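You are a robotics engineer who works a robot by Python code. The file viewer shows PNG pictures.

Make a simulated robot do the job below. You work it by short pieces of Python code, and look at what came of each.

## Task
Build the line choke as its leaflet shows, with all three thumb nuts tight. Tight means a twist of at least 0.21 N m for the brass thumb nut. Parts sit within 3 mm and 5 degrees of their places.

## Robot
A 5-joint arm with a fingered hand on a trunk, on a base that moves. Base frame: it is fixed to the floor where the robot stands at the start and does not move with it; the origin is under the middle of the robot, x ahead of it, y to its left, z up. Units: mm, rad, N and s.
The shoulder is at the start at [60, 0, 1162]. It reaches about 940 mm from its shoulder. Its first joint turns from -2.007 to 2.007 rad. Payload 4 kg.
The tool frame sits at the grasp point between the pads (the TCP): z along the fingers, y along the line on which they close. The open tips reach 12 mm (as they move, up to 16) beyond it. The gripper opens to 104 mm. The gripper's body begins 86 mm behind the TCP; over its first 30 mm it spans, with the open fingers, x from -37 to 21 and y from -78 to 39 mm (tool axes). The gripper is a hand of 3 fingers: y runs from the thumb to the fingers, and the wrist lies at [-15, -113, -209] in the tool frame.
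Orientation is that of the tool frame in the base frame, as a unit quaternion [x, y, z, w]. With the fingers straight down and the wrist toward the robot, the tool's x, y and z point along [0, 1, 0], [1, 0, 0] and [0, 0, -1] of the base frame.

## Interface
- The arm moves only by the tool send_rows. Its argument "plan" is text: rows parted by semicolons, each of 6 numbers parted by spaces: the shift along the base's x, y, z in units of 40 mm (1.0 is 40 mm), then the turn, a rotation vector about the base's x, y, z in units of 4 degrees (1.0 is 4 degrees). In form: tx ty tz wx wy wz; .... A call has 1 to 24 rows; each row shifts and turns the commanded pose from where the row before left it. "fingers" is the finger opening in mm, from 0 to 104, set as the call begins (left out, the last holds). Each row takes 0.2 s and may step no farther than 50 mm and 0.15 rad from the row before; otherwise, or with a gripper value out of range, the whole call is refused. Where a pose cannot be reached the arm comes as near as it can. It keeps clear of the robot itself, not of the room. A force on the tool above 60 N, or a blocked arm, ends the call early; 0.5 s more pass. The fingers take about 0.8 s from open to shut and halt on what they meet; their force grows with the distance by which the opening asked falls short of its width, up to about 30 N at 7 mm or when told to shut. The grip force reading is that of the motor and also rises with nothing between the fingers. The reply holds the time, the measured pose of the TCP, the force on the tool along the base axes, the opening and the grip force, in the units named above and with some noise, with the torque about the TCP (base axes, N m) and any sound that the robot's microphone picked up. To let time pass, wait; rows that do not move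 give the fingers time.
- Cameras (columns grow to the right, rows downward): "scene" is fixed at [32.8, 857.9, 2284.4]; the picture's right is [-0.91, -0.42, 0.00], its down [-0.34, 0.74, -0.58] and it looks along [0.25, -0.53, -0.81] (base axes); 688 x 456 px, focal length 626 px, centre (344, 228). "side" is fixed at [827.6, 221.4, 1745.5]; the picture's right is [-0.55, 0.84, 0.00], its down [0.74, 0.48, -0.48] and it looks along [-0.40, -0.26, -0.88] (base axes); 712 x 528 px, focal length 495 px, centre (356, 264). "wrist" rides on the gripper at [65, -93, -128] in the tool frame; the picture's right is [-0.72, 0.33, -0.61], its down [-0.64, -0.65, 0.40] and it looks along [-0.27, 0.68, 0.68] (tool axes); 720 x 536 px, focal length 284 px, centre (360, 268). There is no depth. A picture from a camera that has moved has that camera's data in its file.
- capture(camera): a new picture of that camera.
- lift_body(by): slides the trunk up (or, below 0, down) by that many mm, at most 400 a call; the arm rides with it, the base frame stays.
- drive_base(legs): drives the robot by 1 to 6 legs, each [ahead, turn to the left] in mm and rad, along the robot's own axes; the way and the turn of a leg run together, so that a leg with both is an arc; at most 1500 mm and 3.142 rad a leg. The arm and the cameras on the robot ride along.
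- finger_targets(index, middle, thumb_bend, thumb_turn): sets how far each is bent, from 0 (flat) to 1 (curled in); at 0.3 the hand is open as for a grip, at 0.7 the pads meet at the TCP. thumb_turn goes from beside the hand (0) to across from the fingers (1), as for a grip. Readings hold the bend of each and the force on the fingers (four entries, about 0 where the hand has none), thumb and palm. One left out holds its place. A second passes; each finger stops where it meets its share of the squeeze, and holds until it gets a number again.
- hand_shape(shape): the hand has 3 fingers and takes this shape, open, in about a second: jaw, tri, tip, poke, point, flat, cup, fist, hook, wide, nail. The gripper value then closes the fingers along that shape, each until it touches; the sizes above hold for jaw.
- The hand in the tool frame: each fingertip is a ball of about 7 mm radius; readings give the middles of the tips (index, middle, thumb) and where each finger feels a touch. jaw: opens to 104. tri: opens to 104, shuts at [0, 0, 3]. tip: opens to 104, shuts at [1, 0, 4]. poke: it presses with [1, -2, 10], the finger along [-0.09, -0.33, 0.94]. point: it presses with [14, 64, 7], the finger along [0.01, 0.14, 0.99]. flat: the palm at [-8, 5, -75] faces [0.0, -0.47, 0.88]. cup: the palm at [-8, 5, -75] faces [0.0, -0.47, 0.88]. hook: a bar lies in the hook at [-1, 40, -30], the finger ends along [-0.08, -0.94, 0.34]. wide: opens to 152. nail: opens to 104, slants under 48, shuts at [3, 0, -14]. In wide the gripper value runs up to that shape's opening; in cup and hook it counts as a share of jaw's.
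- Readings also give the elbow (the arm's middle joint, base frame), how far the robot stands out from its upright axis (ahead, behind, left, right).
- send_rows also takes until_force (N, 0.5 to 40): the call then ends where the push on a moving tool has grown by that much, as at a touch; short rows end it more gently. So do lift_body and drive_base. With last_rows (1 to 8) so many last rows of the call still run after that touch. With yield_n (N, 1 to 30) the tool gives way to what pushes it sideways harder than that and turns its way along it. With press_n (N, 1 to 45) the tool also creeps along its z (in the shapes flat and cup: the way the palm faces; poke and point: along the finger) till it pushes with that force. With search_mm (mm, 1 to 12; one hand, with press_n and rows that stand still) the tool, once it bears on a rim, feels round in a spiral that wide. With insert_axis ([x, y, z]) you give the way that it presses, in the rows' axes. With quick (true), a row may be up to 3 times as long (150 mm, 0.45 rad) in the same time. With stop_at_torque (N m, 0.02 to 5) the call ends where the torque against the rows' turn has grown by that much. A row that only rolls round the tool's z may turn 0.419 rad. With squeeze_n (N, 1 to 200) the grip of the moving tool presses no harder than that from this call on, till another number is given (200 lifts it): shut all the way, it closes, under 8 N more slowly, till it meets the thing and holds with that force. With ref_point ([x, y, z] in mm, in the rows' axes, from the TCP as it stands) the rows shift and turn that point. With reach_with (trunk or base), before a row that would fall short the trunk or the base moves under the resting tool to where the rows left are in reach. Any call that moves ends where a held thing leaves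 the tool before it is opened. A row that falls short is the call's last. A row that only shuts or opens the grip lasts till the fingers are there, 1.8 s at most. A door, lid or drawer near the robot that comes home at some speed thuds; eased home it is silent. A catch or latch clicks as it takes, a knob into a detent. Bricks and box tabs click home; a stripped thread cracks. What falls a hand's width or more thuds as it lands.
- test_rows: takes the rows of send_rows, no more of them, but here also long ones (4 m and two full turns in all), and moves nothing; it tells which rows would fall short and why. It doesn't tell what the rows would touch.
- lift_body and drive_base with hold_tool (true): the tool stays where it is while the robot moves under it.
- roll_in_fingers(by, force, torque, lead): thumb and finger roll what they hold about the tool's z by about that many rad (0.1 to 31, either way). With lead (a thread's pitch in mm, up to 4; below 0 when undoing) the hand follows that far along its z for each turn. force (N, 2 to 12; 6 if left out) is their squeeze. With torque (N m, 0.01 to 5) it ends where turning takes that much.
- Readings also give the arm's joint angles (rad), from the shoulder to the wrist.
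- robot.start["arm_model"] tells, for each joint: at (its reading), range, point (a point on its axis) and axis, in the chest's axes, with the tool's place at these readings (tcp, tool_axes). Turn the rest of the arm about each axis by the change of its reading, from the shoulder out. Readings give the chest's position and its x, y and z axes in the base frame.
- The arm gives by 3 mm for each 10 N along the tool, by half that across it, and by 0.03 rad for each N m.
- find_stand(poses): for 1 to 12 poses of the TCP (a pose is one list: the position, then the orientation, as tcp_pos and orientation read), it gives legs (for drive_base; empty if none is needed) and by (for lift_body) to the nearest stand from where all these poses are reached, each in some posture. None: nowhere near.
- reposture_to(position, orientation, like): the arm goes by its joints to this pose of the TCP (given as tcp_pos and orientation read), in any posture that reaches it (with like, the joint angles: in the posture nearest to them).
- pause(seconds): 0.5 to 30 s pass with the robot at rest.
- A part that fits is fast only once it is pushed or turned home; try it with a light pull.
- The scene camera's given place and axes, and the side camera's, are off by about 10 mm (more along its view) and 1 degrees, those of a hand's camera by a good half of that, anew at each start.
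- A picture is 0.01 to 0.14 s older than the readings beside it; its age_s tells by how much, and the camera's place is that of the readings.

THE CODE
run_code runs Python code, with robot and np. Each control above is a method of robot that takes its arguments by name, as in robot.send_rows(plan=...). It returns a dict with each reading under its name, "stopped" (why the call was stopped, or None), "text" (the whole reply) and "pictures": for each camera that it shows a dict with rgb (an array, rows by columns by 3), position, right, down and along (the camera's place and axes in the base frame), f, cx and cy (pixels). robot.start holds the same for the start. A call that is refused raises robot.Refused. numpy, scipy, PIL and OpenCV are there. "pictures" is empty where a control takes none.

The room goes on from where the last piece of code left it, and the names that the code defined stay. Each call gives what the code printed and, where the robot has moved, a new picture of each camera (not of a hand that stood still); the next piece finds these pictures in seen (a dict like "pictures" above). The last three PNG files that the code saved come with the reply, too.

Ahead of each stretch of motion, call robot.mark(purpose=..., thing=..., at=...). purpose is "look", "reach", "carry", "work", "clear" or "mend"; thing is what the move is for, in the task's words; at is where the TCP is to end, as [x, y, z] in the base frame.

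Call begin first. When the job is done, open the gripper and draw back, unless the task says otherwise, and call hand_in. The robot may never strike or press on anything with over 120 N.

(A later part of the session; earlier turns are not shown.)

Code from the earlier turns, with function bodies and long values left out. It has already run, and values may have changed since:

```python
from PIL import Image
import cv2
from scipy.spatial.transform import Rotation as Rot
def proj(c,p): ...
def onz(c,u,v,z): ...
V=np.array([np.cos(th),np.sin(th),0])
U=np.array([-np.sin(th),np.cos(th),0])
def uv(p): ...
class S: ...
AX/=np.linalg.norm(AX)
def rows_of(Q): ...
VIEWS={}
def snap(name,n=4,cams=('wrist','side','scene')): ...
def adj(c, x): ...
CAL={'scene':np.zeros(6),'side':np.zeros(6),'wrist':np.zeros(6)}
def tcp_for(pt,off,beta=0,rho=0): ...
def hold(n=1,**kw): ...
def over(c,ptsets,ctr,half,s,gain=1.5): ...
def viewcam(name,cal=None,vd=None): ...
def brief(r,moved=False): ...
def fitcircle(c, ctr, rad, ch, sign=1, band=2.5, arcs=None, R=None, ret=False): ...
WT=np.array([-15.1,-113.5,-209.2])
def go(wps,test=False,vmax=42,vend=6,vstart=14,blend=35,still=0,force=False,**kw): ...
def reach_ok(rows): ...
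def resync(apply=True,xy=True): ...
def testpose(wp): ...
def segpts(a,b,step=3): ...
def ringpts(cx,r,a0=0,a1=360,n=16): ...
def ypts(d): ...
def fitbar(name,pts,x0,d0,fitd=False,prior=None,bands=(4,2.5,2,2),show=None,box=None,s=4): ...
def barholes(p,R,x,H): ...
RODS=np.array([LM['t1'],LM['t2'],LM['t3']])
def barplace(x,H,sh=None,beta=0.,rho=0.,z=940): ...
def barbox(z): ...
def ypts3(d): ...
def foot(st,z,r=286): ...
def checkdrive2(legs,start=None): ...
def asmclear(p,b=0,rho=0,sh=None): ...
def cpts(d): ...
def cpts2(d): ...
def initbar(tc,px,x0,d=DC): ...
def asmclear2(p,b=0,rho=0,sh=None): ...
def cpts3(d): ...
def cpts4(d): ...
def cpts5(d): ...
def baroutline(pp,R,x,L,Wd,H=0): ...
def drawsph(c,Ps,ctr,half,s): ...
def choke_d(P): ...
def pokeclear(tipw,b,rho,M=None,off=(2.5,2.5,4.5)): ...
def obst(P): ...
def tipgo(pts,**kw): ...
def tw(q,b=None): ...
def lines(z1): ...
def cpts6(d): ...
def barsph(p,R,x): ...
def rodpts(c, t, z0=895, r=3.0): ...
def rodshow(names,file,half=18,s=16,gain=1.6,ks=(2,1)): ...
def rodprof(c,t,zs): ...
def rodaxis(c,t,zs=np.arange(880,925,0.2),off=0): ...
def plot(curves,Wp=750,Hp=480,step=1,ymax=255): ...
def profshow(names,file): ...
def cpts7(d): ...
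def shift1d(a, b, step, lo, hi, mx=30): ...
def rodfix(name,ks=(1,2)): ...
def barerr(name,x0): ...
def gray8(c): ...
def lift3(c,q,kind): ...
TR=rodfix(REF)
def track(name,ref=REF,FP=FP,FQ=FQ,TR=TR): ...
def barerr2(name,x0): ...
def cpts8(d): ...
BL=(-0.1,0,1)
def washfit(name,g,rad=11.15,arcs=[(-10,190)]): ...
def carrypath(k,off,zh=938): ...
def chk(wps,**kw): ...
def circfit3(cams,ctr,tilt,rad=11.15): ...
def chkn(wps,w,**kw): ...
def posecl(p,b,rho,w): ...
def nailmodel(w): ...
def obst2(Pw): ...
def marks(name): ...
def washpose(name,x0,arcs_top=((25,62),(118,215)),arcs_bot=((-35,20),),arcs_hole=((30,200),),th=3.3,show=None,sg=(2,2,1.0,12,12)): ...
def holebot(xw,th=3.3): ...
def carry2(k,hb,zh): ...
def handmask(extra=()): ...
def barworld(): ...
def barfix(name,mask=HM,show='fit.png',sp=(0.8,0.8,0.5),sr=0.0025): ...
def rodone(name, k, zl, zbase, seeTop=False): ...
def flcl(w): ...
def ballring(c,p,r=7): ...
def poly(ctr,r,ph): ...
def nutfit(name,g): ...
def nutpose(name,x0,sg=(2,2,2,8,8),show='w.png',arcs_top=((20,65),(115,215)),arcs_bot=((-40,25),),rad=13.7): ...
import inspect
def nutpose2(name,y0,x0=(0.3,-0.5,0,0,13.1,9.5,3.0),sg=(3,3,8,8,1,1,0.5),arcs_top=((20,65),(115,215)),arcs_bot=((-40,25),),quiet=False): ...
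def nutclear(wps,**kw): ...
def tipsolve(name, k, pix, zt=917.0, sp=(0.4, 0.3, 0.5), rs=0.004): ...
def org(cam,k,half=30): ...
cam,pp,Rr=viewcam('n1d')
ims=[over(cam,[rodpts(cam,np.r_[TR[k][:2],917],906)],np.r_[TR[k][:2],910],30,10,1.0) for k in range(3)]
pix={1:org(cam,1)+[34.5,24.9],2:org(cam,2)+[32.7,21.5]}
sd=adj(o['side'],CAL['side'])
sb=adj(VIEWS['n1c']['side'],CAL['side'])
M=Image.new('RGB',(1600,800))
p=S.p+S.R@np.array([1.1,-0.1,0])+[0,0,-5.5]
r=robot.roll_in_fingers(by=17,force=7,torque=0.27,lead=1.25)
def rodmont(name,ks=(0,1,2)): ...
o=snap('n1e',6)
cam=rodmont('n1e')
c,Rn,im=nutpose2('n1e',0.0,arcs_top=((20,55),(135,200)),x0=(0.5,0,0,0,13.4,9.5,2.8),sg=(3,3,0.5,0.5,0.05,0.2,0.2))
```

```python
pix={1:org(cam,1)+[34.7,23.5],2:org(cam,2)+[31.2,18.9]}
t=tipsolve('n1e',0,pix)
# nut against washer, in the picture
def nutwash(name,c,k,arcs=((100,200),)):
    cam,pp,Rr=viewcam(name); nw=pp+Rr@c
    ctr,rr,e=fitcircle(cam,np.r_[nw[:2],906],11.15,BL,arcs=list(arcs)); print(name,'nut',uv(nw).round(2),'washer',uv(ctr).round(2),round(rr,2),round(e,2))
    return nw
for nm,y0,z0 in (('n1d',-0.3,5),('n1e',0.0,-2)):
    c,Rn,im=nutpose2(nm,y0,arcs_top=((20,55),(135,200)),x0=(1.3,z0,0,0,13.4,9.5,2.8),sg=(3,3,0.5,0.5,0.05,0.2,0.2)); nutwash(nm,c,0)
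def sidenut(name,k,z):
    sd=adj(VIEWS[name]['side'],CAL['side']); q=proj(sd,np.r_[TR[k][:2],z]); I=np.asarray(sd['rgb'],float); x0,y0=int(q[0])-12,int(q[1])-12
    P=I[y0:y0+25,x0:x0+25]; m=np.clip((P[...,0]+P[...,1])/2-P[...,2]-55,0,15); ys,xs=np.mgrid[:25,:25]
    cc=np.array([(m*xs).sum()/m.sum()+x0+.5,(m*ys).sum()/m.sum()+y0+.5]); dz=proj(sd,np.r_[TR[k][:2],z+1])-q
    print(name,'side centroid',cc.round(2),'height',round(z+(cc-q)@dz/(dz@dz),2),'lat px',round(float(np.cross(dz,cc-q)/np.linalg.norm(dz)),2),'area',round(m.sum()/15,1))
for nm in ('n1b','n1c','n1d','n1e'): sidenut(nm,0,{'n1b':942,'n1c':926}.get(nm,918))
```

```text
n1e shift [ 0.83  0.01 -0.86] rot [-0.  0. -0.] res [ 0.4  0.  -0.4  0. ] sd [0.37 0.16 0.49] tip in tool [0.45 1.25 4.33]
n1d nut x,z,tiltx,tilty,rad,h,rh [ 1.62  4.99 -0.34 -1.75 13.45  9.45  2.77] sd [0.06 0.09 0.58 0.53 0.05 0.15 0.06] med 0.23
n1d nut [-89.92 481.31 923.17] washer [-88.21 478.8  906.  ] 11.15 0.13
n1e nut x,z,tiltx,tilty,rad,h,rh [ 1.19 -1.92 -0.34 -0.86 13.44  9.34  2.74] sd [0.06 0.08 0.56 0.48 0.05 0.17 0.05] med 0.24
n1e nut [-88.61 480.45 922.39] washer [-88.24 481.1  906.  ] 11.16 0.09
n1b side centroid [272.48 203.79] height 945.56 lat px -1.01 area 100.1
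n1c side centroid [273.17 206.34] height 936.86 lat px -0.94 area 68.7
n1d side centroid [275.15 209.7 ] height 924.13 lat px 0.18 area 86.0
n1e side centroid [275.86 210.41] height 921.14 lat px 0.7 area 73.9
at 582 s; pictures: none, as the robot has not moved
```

```python
r=robot.roll_in_fingers(by=19,force=7,torque=0.27,lead=1.0); print(r['text']); LAST=r
resync()
o=snap('n1f',6); cam=rodmont('n1f')
c,Rn,im=nutpose2('n1f',1.0,arcs_top=((20,55),(135,200)),x0=(0.5,0,0,0,13.4,9.5,2.8),sg=(3,3,0.5,0.5,0.05,0.2,0.2)); im.save('w.png'); sidenut('n1f',0,918)
```

```text
time_s: 596.4
tcp_pos: [428.7, -236.9, 918.8]
orientation: [0.863, 0.505, -0.003, 0.001]
ft_force: [0.0, -2.1, -0.5]
mean force: [0.07, -1.13, -0.21]
ft_torque: [0.01, -0.01, -0.01]
width: 25.5
gripper_force: 9.3
shape: tip
bend: [0.61, 1.0, 0.6, 1.0]
finger forces: [8.1, 0.0, 0.0, 0.0, 7.1, 0.0]
fingertips: [[0.6, 18.0, 3.8], [-8.3, -2.7, -59.1], [0.4, -20.0, 1.4]]
touch: [[1.5, 13.7, 4.0], -, [1.5, -14.3, 2.3]]
joint angles: [1.501, 0.738, 0.0, 1.93, 0.0, -0.171, -0.009]
elbow: [156.8, -95.4, 1425.8]
trunk travel left (down, up): [-714.0, 276.0]
robot x, y, heading: [-101.3, -14.3, 0.983]
stands out: [286.0, 286.0, 326.0, 606.0]
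chest position: [-102.0, -19.2, 1200.5]
chest axes: [[0.5543, 0.8323, 0.0001], [-0.8323, 0.5543, 0.0003], [0.0001, -0.0002, 1.0]]
stops so far: 1
fingers rolled: 1.553
strokes: 3
stopped: the wrist has no room to roll
cmd offset [ 0.38 -0.05 -0.7 ]
[ 428.76 -236.35  919.27] [ 429.12 -234.66  919.37]
n1f nut x,z,tiltx,tilty,rad,h,rh [ 0.61 -0.04 -1.92 -0.71 13.59  9.41  2.73] sd [0.06 0.08 1.01 0.45 0.06 0.16 0.05] med 0.21
n1f side centroid [275.33 210.49] height 921.29 lat px 0.17 area 75.2
at 596 s; pictures: scene, wrist, side, a.png, w.png
```

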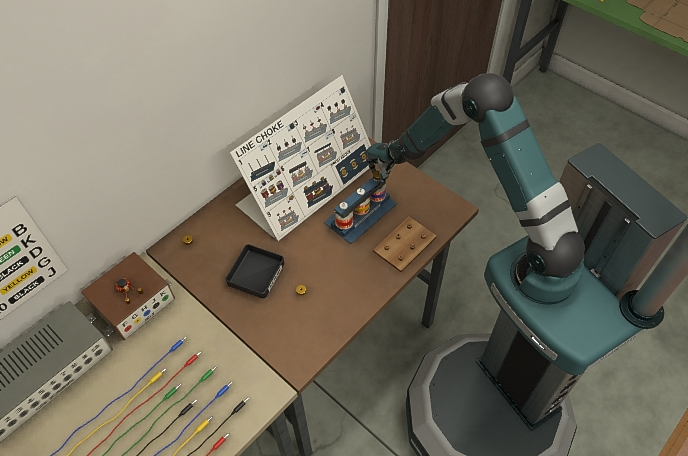

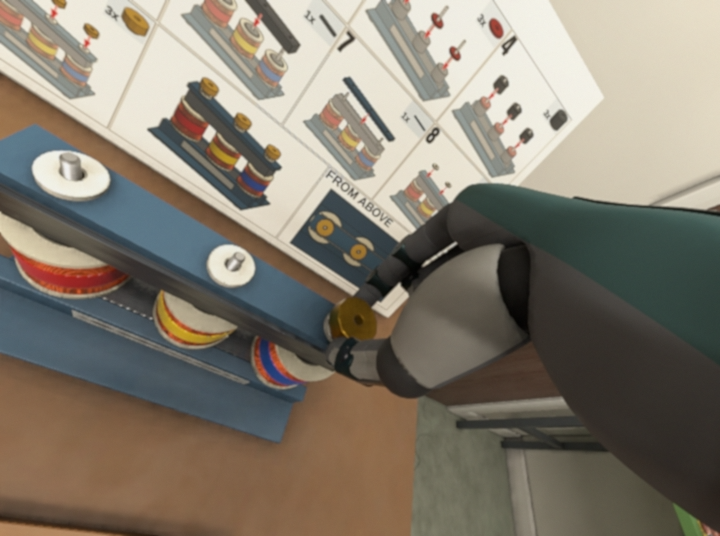

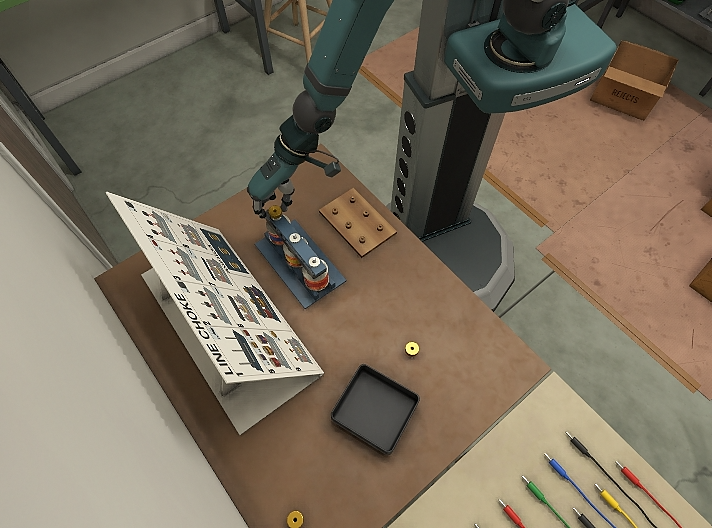

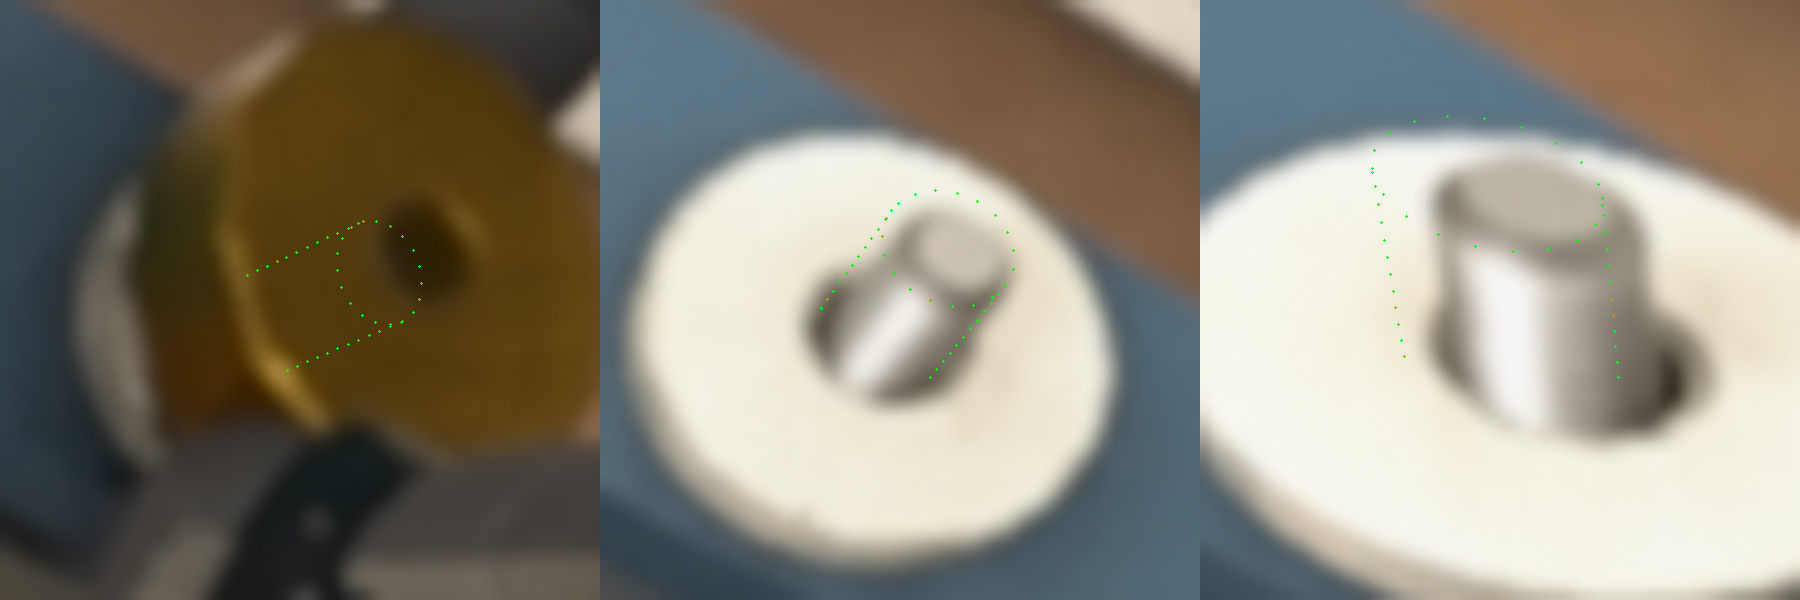

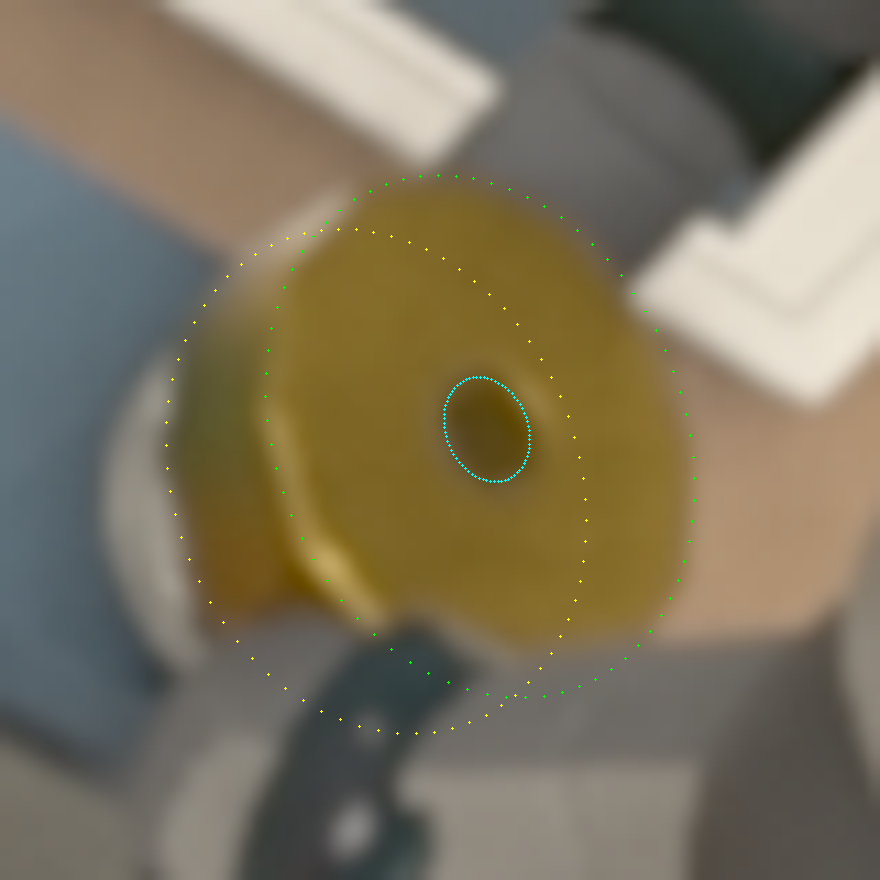

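```python
print(AX,WT,S.beta,S.rho)
def sshift(a,b,ctr,half=28):
    A=np.asarray(VIEWS[a]['side']['rgb'],np.float32).mean(2); B=np.asarray(VIEWS[b]['side']['rgb'],np.float32).mean(2); x,y=ctr
    w=np.eye(2,3,dtype=np.float32); cc,w=cv2.findTransformECC(A[y-half:y+half,x-half:x+half],B[y-half:y+half,x-half:x+half],w,cv2.MOTION_TRANSLATION,(3,100,1e-6),None,3); return w[:,2].round(2),round(cc,3)
for b in ('n1c','n1d','n1e','n1f'): print(b,sshift('n1b',b,(315,278)),sshift('n1b',b,(275,248),16))
def twistQ(off,r0,r1,step=0.015,beta=None):
    beta=S.beta if beta is None else beta
    ctr=S.p+S.R@np.array(off); n=int(round(abs(r1-r0)/step))
    return np.array([np.r_[tcp_for(ctr,off,beta,r),beta,r] for r in np.linspace(r0,r1,n+1)[1:]])
Q=twistQ([0.5,-1,3.0],0,0.3); rows,poses=rows_of(Q); print(rows[:3],len(rows)); print(robot.test_rows(plan='; '.join(rows))['text'])
print(Rot.from_matrix(poses[-1][1]@S.R.T).as_rotvec(), S.R.T@Rot.from_matrix(poses[-1][1]@S.R.T).as_rotvec(), poses[-1][0]-S.p)
```

```text
[0.  0.6 0.8] [ -15.1 -113.5 -209.2] 0.0 0.0
n1c (array([ 0.02, -0.01], dtype=float32), 0.999) (array([-0.07, -0.03], dtype=float32), 0.995)
n1d (array([ 0.  , -0.01], dtype=float32), 0.998) (array([-0.09, -0.04], dtype=float32), 0.991)
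n1e (array([-0.01, -0.01], dtype=float32), 0.995) (array([-0.1 , -0.09], dtype=float32), 0.983)
n1f (array([-0.01, -0.03], dtype=float32), 0.994) (array([-0.12, -0.03], dtype=float32), 0.98)
['-0.0006 -0.0008 -0.0001 0.1123 -0.0642 -0.1833', '-0.0007 -0.0008 -0.0001 0.1122 -0.0643 -0.1859', '-0.0007 -0.0008 -0.0001 0.1122 -0.0644 -0.1858'] 20
every row is in reach
fingertips at the last pose, as now bent (base frame): [[443.0, -246.0, 916.0], [415.0, -247.0, 976.0], [415.0, -221.0, 918.0]]
[ 0.16 -0.09 -0.26] [-0.    0.18  0.26] [-0.58 -0.55 -0.16]
at 596 s; pictures: scene, wrist, side
```

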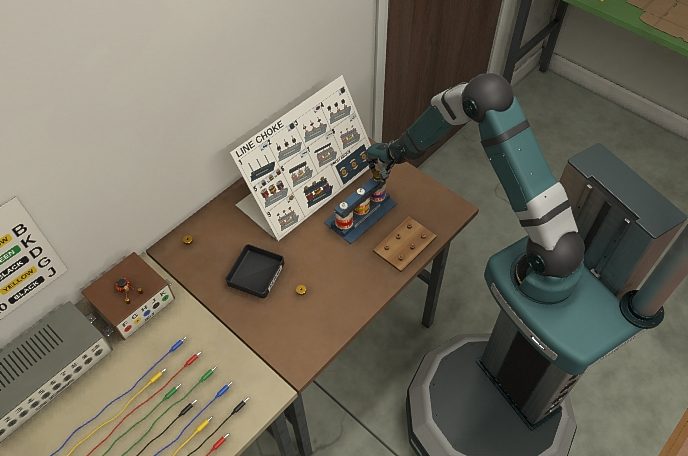

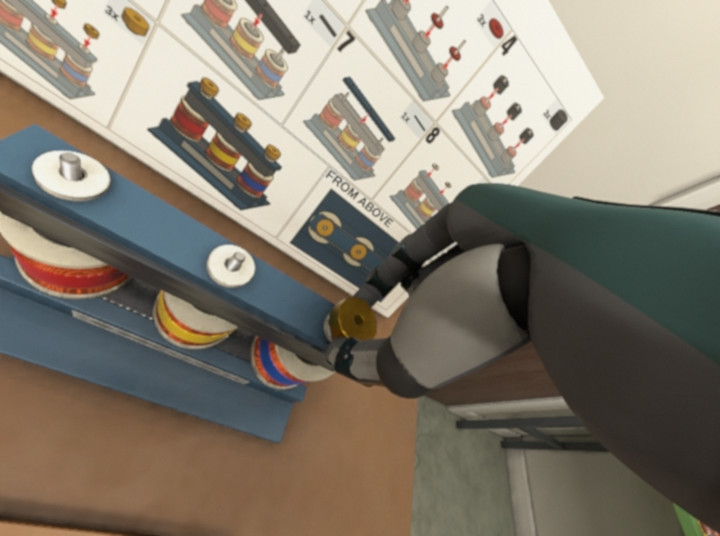

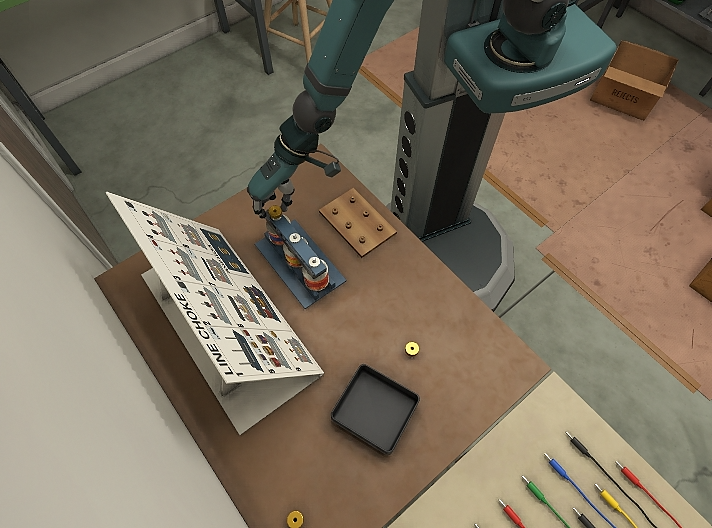

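```python
robot.mark(purpose='work',thing='brass thumb nut',at=[float(v) for v in S.p])
r=hold(3,fingers=0,squeeze_n=22); print(r['fingertips'],r.get('mean force'))
def twist(off,r1,tq,step=0.015):
    r0=S.rho; Q=twistQ(off,r0,r1,step); rows,poses=rows_of(Q); assert len(rows)<=24 and reach_ok(rows) is None
    r=robot.send_rows(plan='; '.join(rows),stop_at_torque=tq)
    if r['stopped']:
        Rm=Rot.from_quat(r['orientation']).as_matrix(); ps=min(poses,key=lambda x:np.linalg.norm(Rot.from_matrix(x[1]@Rm.T).as_rotvec()))
    else: ps=poses[-1]
    S.p,S.R,S.beta,S.rho=ps[0].copy(),ps[1],ps[2],ps[3]
    brief(r); print('rho',S.rho,'joint',r['joint angles'],'tips',r['fingertips']); return r
if np.linalg.norm(r['ft_force'])<6:
    r=twist([0.5,-1,3.0],0.3,0.25); print(r['text'])
    o=snap('n1g',4); print(sshift('n1b','n1g',(315,278)))
```

```text
t 597.1 tcp [428.7, -237.1, 918.7] cmd [ 429.1 -234.7  919.4] F [-0.3, -2.5, 0.1] T [-0.03, 0.0, -0.02] w 22.9 g 22.2 [19.2, 0.0, 0.1, 0.0, 17.6, 0.0]
   > mean force: [-0.07, -2.0, -0.06]
   > touch: [[0.3, 14.0, 3.3], -, [0.5, -14.2, 1.7]]
   > stops so far: 1
[[0.0, 16.9, 3.0], [-8.3, -2.2, -58.0], [0.2, -19.1, 2.1]] [-0.07, -2.0, -0.06]
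t 601.6 tcp [432.4, -230.4, 919.6] cmd [ 428.5 -235.2  919.2] F [5.7, 7.3, 0.5] T [-0.02, -0.08, 0.03] w 21.8 g 22.1 [15.3, 0.0, 0.1, 0.0, 16.1, 0.0]
   > touch: [[3.5, 11.6, 2.9], -, [3.9, -9.4, 0.7]]
   > stops so far: 1
rho 0.3 joint [1.511, 0.74, 0.0, 1.946, 0.0, -0.195, 0.298] tips [[3.8, 13.1, 3.4], [-8.3, -1.5, -59.0], [6.7, -15.3, 0.7]]
time_s: 601.6
tcp_pos: [432.4, -230.4, 919.6]
orientation: [0.916, 0.39, 0.079, -0.042]
ft_force: [5.7, 7.3, 0.5]
ft_torque: [-0.02, -0.08, 0.03]
width: 21.8
gripper_force: 22.1
shape: tip
bend: [0.65, 1.0, 0.62, 0.98]
finger forces: [15.3, 0.0, 0.1, 0.0, 16.1, 0.0]
fingertips: [[3.8, 13.1, 3.4], [-8.3, -1.5, -59.0], [6.7, -15.3, 0.7]]
touch: [[3.5, 11.6, 2.9], -, [3.9, -9.4, 0.7]]
joint angles: [1.511, 0.74, 0.0, 1.946, 0.0, -0.195, 0.298]
elbow: [154.1, -99.0, 1427.5]
joints allow a turn about the tool's z of: [0.0, 0.0]
trunk travel left (down, up): [-714.0, 276.0]
robot x, y, heading: [-101.3, -14.3, 0.985]
stands out: [286.0, 286.0, 326.0, 607.0]
chest position: [-100.1, -19.5, 1201.7]
chest axes: [[0.5538, 0.8326, -0.0011], [-0.8326, 0.5538, 0.0005], [0.001, 0.0006, 1.0]]
stops so far: 1
(array([-0.01, -0.01], dtype=float32), 0.992)
at 602 s; pictures: scene, wrist, side
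```

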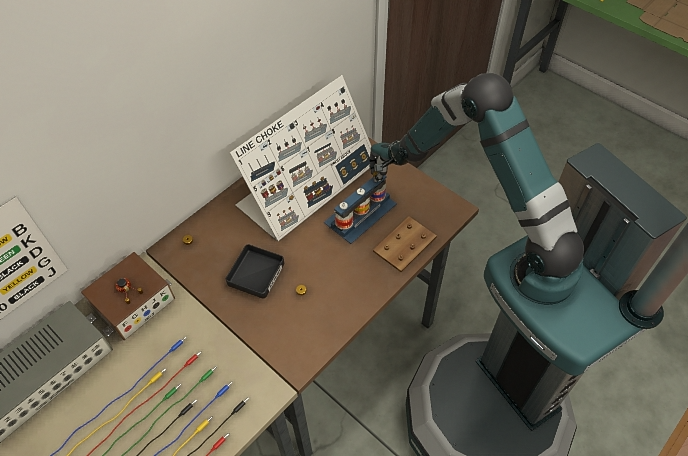

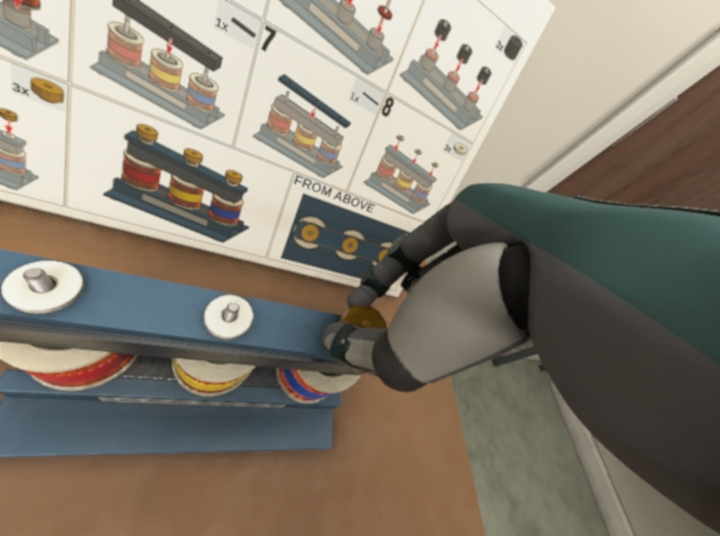

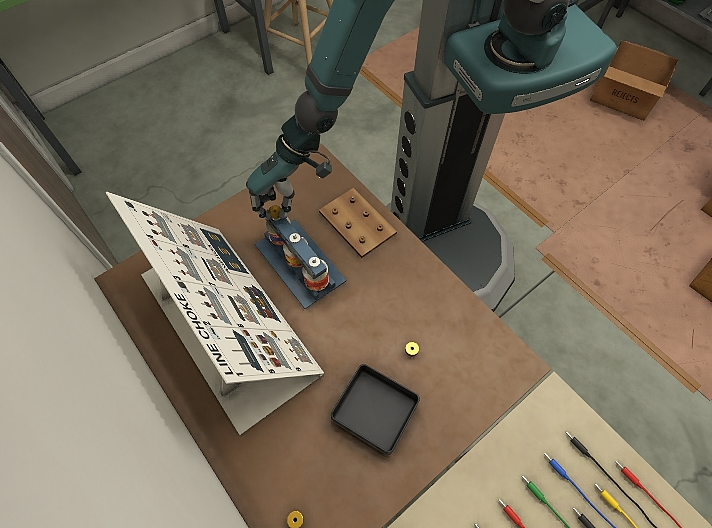

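```python
print(robot.capture(camera='wrist')['text'][:400])
Q=twistQ([0.5,-1,3.0],0.3,0.0,0.075); rows,poses=rows_of(Q)
r=robot.send_rows(plan='; '.join(['0 0 0 0 0 0']*2+rows),fingers=38,squeeze_n=13); S.p,S.R,S.beta,S.rho=poses[-1][0].copy(),poses[-1][1],0.,0.; brief(r); print(r['fingertips'])
resync(apply=False)
o=snap('n1h',6); cam=rodmont('n1h')
c,Rn,im=nutpose2('n1h',0.5,arcs_top=((20,55),(115,215)),x0=(0.5,0,0,0,13.4,9.5,2.8),sg=(3,3,0.5,0.5,0.05,0.2,0.2)); im.save('w.png'); sidenut('n1h',0,918)
```

```text
taken
t 604.6 tcp [430.7, -236.7, 920.8] cmd [ 429.1 -234.7  919.4] F [0.3, 0.4, -0.6] T [0.0, 0.01, -0.01] w 39.1 g 0.1 [0.0, 0.1, 0.0, 0.0, 0.0, 0.1]
   > stops so far: 1
[[0.3, 25.8, 3.6], [-9.4, -3.8, -47.1], [0.0, -27.0, 2.9]]
cmd offset [0.61 0.36 0.1 ]
[ 430.31 -236.19  920.29] [ 429.12 -234.66  919.37]
n1h nut x,z,tiltx,tilty,rad,h,rh [-0.47 -1.    0.3  -1.01 13.47  9.34  1.46] sd [0.14 0.16 0.57 0.79 0.08 0.2  0.14] med 0.32
n1h side centroid [275.49 209.17] height 925.61 lat px 0.63 area 85.9
at 605 s; pictures: scene, wrist, side, a.png, w.png
```

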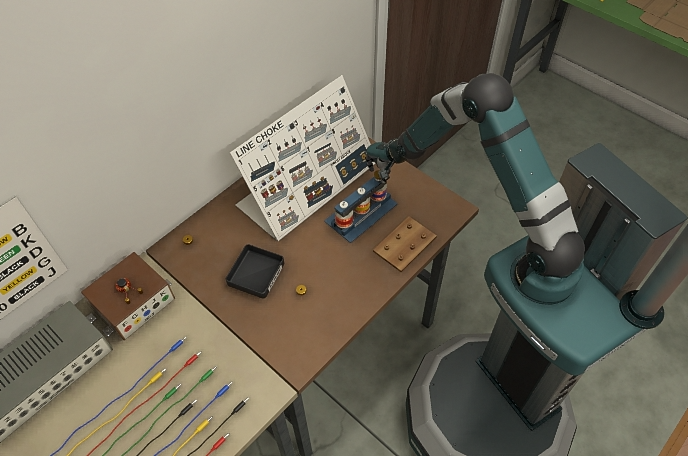

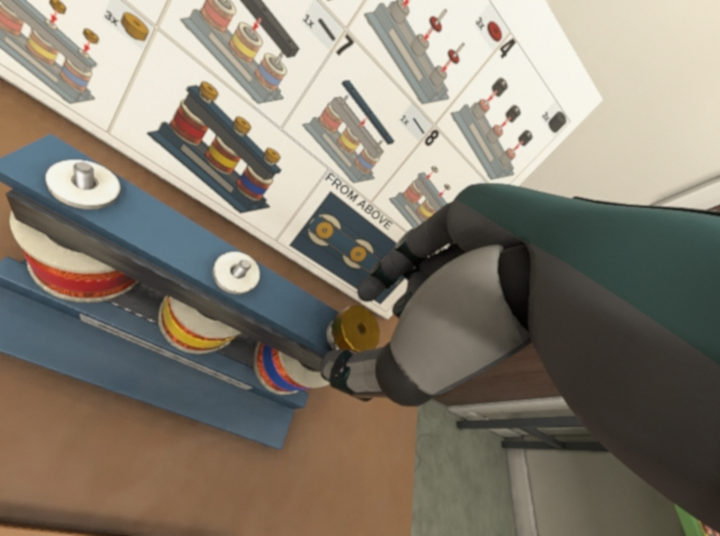

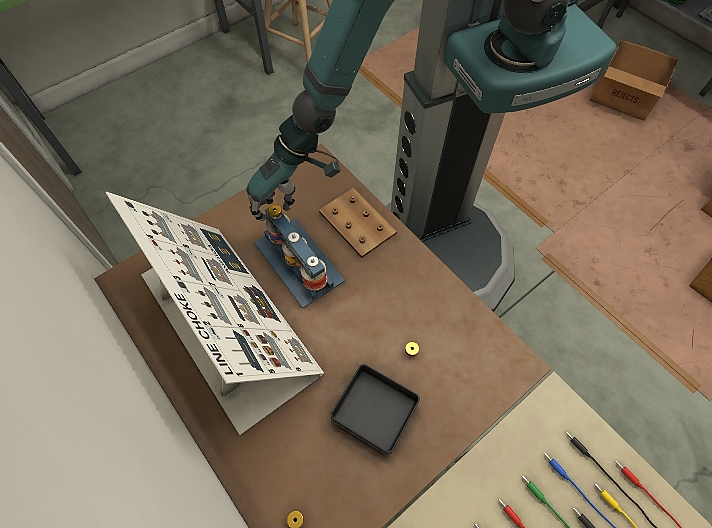

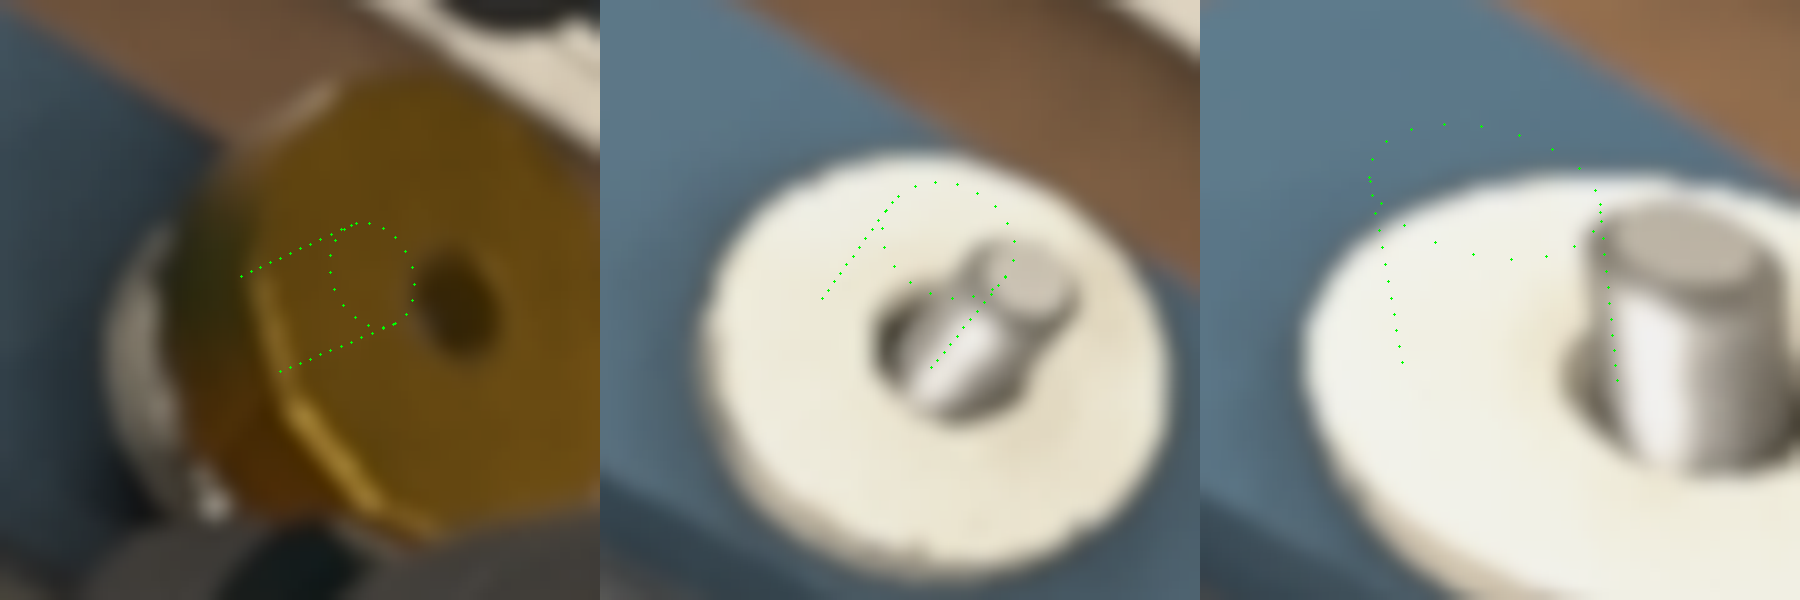

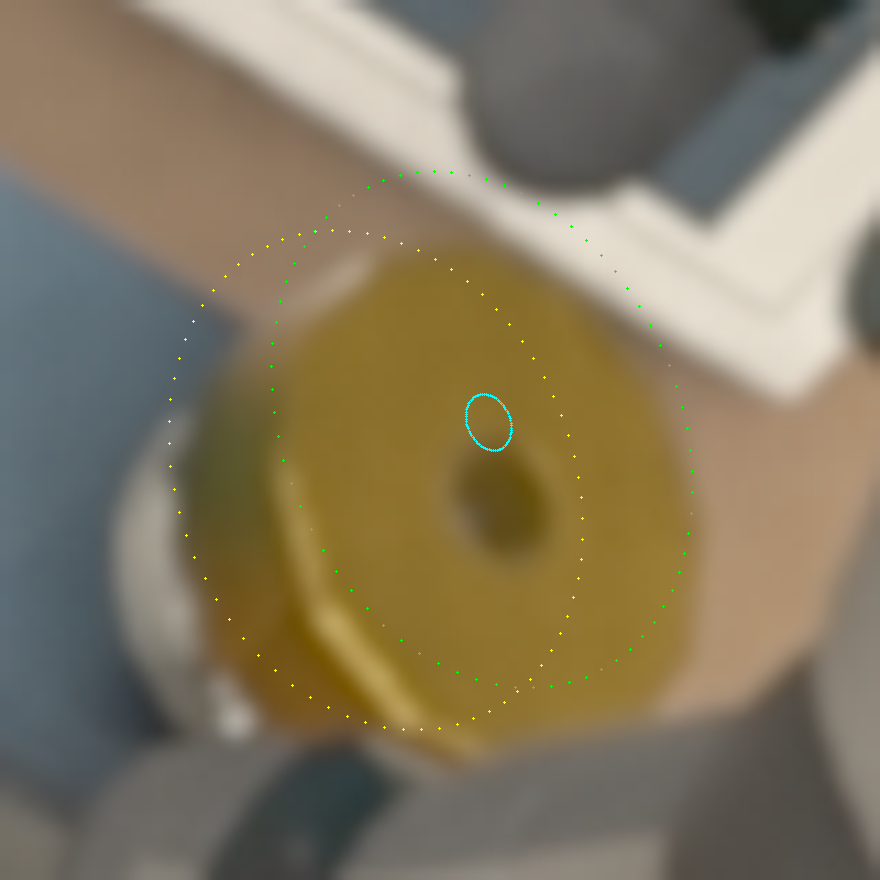

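```python
print(sshift('n1b','n1h',(315,278)),sshift('n1b','n1h',(275,248),16))
pix={1:org(cam,1)+[42.3,28.0],2:org(cam,2)+[48.5,24.5]}
cam,pp,Rr=viewcam('n1h')
for k in (1,2): print(k,uv(onz(cam,pix[k],916.2)).round(2),uv(TR[k]).round(2))
for y0 in (-1.5,-0.5,):
    c,Rn,im=nutpose2('n1h',y0,arcs_top=((20,215),),x0=(-3,0,0,0,13.4,9.5,2.8),sg=(3,3,0.5,0.5,0.05,0.2,0.2)); print(uv(pp+Rr@c))
im.save('w.png')
sd=adj(o['side'],CAL['side']); sb=adj(VIEWS['n1e']['side'],CAL['side'])
M=Image.new('RGB',(1800,900)); M.paste(over(sb,[],np.r_[TR[1][:2],870],64,7,1.3),(0,0)); M.paste(over(sd,[],np.r_[TR[1][:2],870],64,7,1.3),(900,0)); M.save('a.png')
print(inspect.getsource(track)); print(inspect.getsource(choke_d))
```

```text
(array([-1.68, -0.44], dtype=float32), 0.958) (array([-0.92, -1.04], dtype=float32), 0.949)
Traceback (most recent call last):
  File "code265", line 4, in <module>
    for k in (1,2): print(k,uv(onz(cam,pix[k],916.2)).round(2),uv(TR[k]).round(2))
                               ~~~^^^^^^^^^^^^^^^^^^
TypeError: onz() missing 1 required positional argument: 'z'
at 605 s; pictures: none, as the robot has not moved
```

```python
for k in (1,2): print(k,uv(onz(cam,*pix[k],916.2)).round(2),uv(TR[k]).round(2))
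for y0 in (-1.5,-0.5,):
    c,Rn,im=nutpose2('n1h',y0,arcs_top=((20,215),),x0=(-3,0,0,0,13.4,9.5,2.8),sg=(3,3,0.5,0.5,0.05,0.2,0.2)); print(uv(pp+Rr@c))
im.save('w.png')
sd=adj(o['side'],CAL['side']); sb=adj(VIEWS['n1e']['side'],CAL['side'])
M=Image.new('RGB',(1800,900)); M.paste(over(sb,[],np.r_[TR[1][:2],870],64,7,1.3),(0,0)); M.paste(over(sd,[],np.r_[TR[1][:2],870],64,7,1.3),(900,0)); M.save('a.png')
def sidew(name,k,z=906):
    sd=adj(VIEWS[name]['side'],CAL['side']); ctr,rr,e=fitcircle(sd,np.r_[TR[k][:2],z],11.15,BL,band=4.5); return uv(ctr),rr
for k in (0,1,2): print(k,[sidew(n,k) for n in ('n1a','n1e','n1h')])
```

```text
1 [-23.56 482.98 916.2 ] [-19.76 482.5  915.69]
2 [ 45.74 486.92 916.2 ] [ 50.33 484.27 915.68]
n1h nut x,z,tiltx,tilty,rad,h,rh [-3.66  0.79 -4.15 -0.32 13.49  9.78  2.75] sd [0.07 0.08 0.85 0.46 0.06 0.22 0.06] med 0.35
[-94.11 480.2  919.5 ]
n1h nut x,z,tiltx,tilty,rad,h,rh [-4.41  2.18 -4.19 -0.34 13.63  9.88  2.77] sd [0.07 0.09 0.86 0.48 0.06 0.24 0.06] med 0.35
[-95.04 481.03 918.11]
0 [(array([-89.62, 481.37, 906.  ]), np.float64(10.83216165203659)), (array([-86.78, 482.47, 906.  ]), np.float64(10.90062398414822)), (array([-90.78, 480.78, 906.  ]), np.float64(11.966890878969128))]
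1 [(array([-19.64, 483.25, 906.  ]), np.float64(11.030706089212405)), (array([-19.43, 483.09, 906.  ]), np.float64(11.042294756793494)), (array([-22.08, 484.  , 906.  ]), np.float64(11.017042015373201))]
2 [(array([ 50.13, 485.41, 906.  ]), np.float64(10.920125120311283)), (array([ 50.07, 485.46, 906.  ]), np.float64(11.026686910605516)), (array([ 47.15, 487.3 , 906.  ]), np.float64(11.081097718466083))]
at 605 s; pictures: w.png, a.png
```

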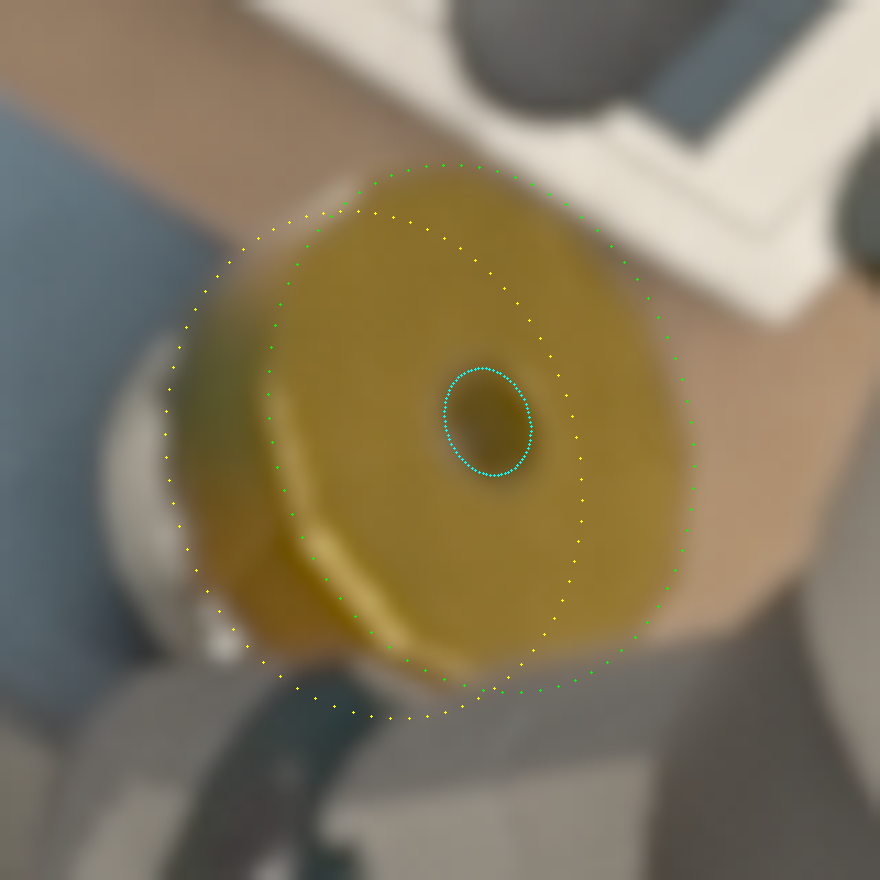

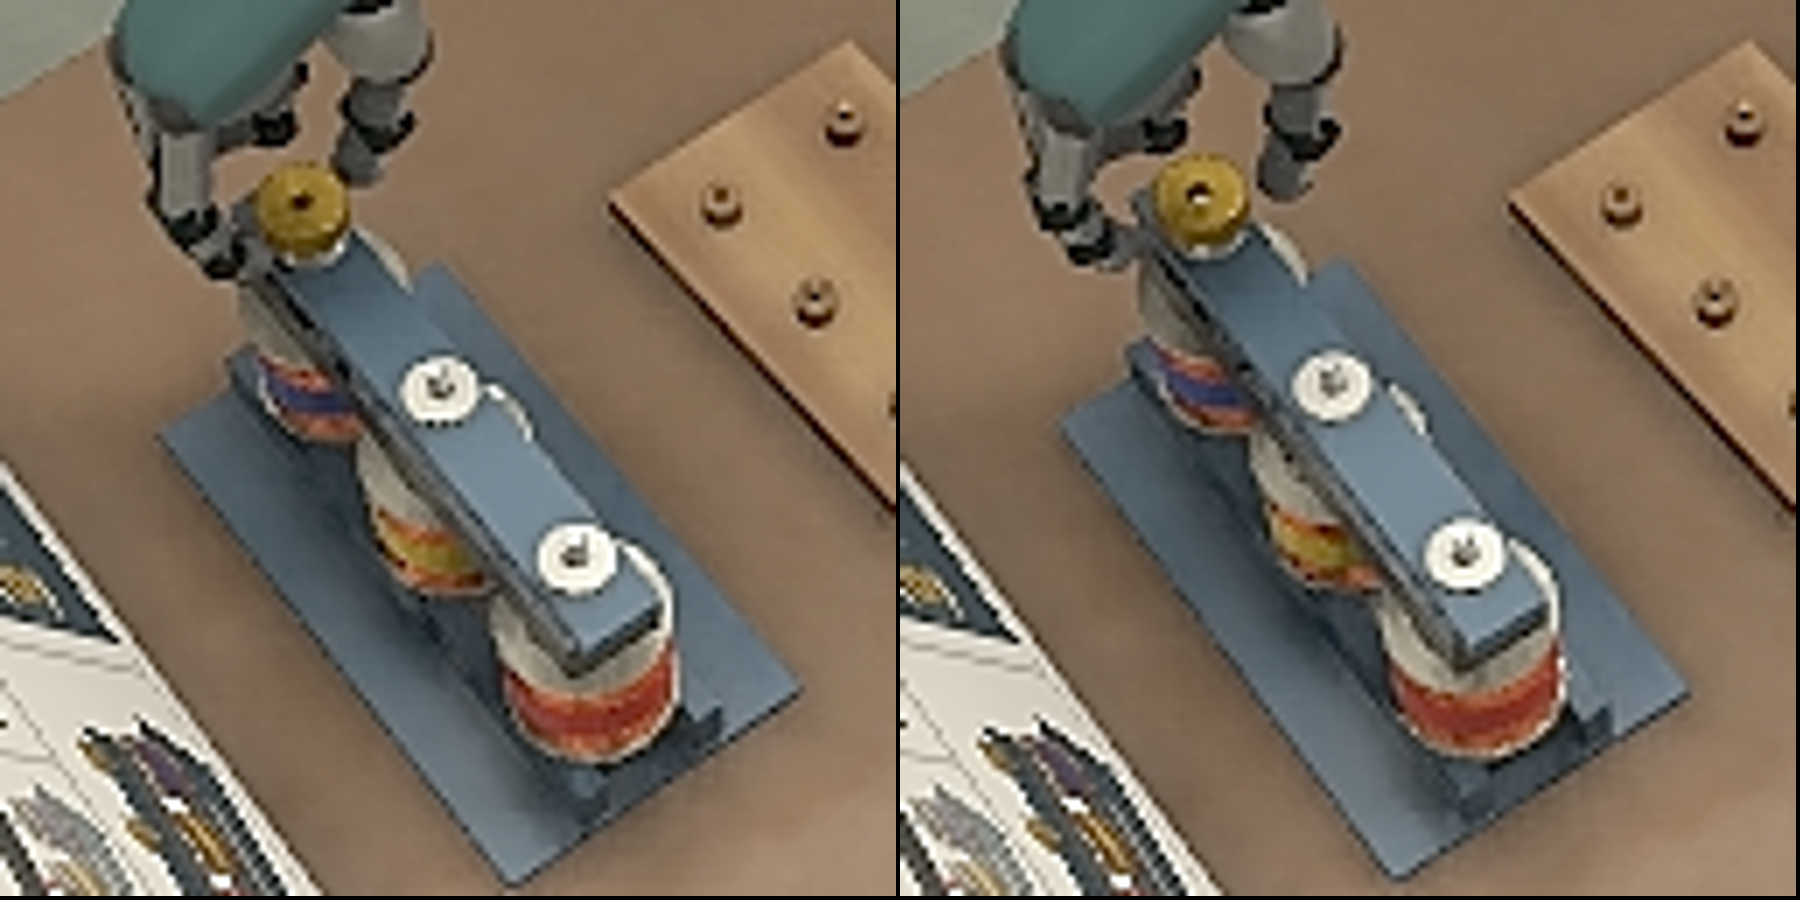

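```python
RODS0,TR0=RODS.copy(),TR.copy()
for k,d in enumerate([(-2.8,-0.2),(-2.8,0.85),(-2.9,1.9)]):
    RODS[k]+=d[0]*U+d[1]*V; TR[k]+=d[0]*U+d[1]*V
p=S.p+S.R@np.array([-3.2,-1.2,0])+[0,0,-0.7]
robot.mark(purpose='work',thing='brass thumb nut',at=[float(v) for v in p])
r=go([(*p,0,0)],vmax=3,vstart=2,vend=2,fingers=32)
r=robot.roll_in_fingers(by=3,force=12,torque=0.23,lead=1.0); print(r['text']); LAST=r
resync()
o=snap('n1i',6); cam=rodmont('n1i'); print(sshift('n1h','n1i',(315,278)))
c,Rn,im=nutpose2('n1i',0.0,arcs_top=((20,55),(135,200)),x0=(0,0,0,0,13.4,9.5,2.8),sg=(3,3,0.5,0.5,0.05,0.2,0.2)); im.save('w.png')
```

```text
t 605.5 tcp [425.6, -236.8, 918.7] cmd [ 426.5 -236.8  918.7] F [0.6, -0.1, -0.3] T [-0.01, 0.02, 0.02] w 34.5 g 12.3 [0.1, 0.1, 0.0, 0.0, 0.1, 0.0]
   > stops so far: 1
time_s: 618.0
tcp_pos: [426.6, -237.9, 919.6]
orientation: [0.865, 0.502, -0.001, 0.002]
ft_force: [-0.1, 1.0, 0.3]
mean force: [0.85, 0.28, 0.51]
ft_torque: [0.02, 0.01, -0.01]
width: 34.8
gripper_force: 0.0
shape: tip
bend: [0.59, 0.95, 0.59, 1.0]
finger forces: [0.1, 0.0, 0.0, 0.0, 0.0, 0.0]
fingertips: [[8.7, 22.5, 4.1], [-9.3, -3.5, -51.3], [-7.9, -21.5, 1.4]]
joint angles: [1.504, 0.737, 0.0, 1.934, 0.0, -0.178, -0.005]
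elbow: [153.1, -98.0, 1427.2]
trunk travel left (down, up): [-714.0, 276.0]
robot x, y, heading: [-101.3, -14.4, 0.983]
stands out: [286.0, 286.0, 326.0, 610.0]
chest position: [-103.2, -19.4, 1201.5]
chest axes: [[0.5545, 0.8322, 0.0001], [-0.8322, 0.5545, 0.0001], [0.0001, -0.0001, 1.0]]
stops so far: 1
fingers rolled: 3.002
strokes: 5
cmd offset [ 0.53  0.55 -0.49]
[ 426.59 -237.69  919.16] [ 427.03 -236.3   918.18]
(array([ 0.02, -0.01], dtype=float32), 0.998)
n1i nut x,z,tiltx,tilty,rad,h,rh [ 0.17 -1.78 -0.51 -0.51 13.65  9.07  2.77] sd [0.06 0.09 0.66 0.54 0.07 0.22 0.05] med 0.32
at 618 s; pictures: scene, wrist, side, a.png, w.png
```

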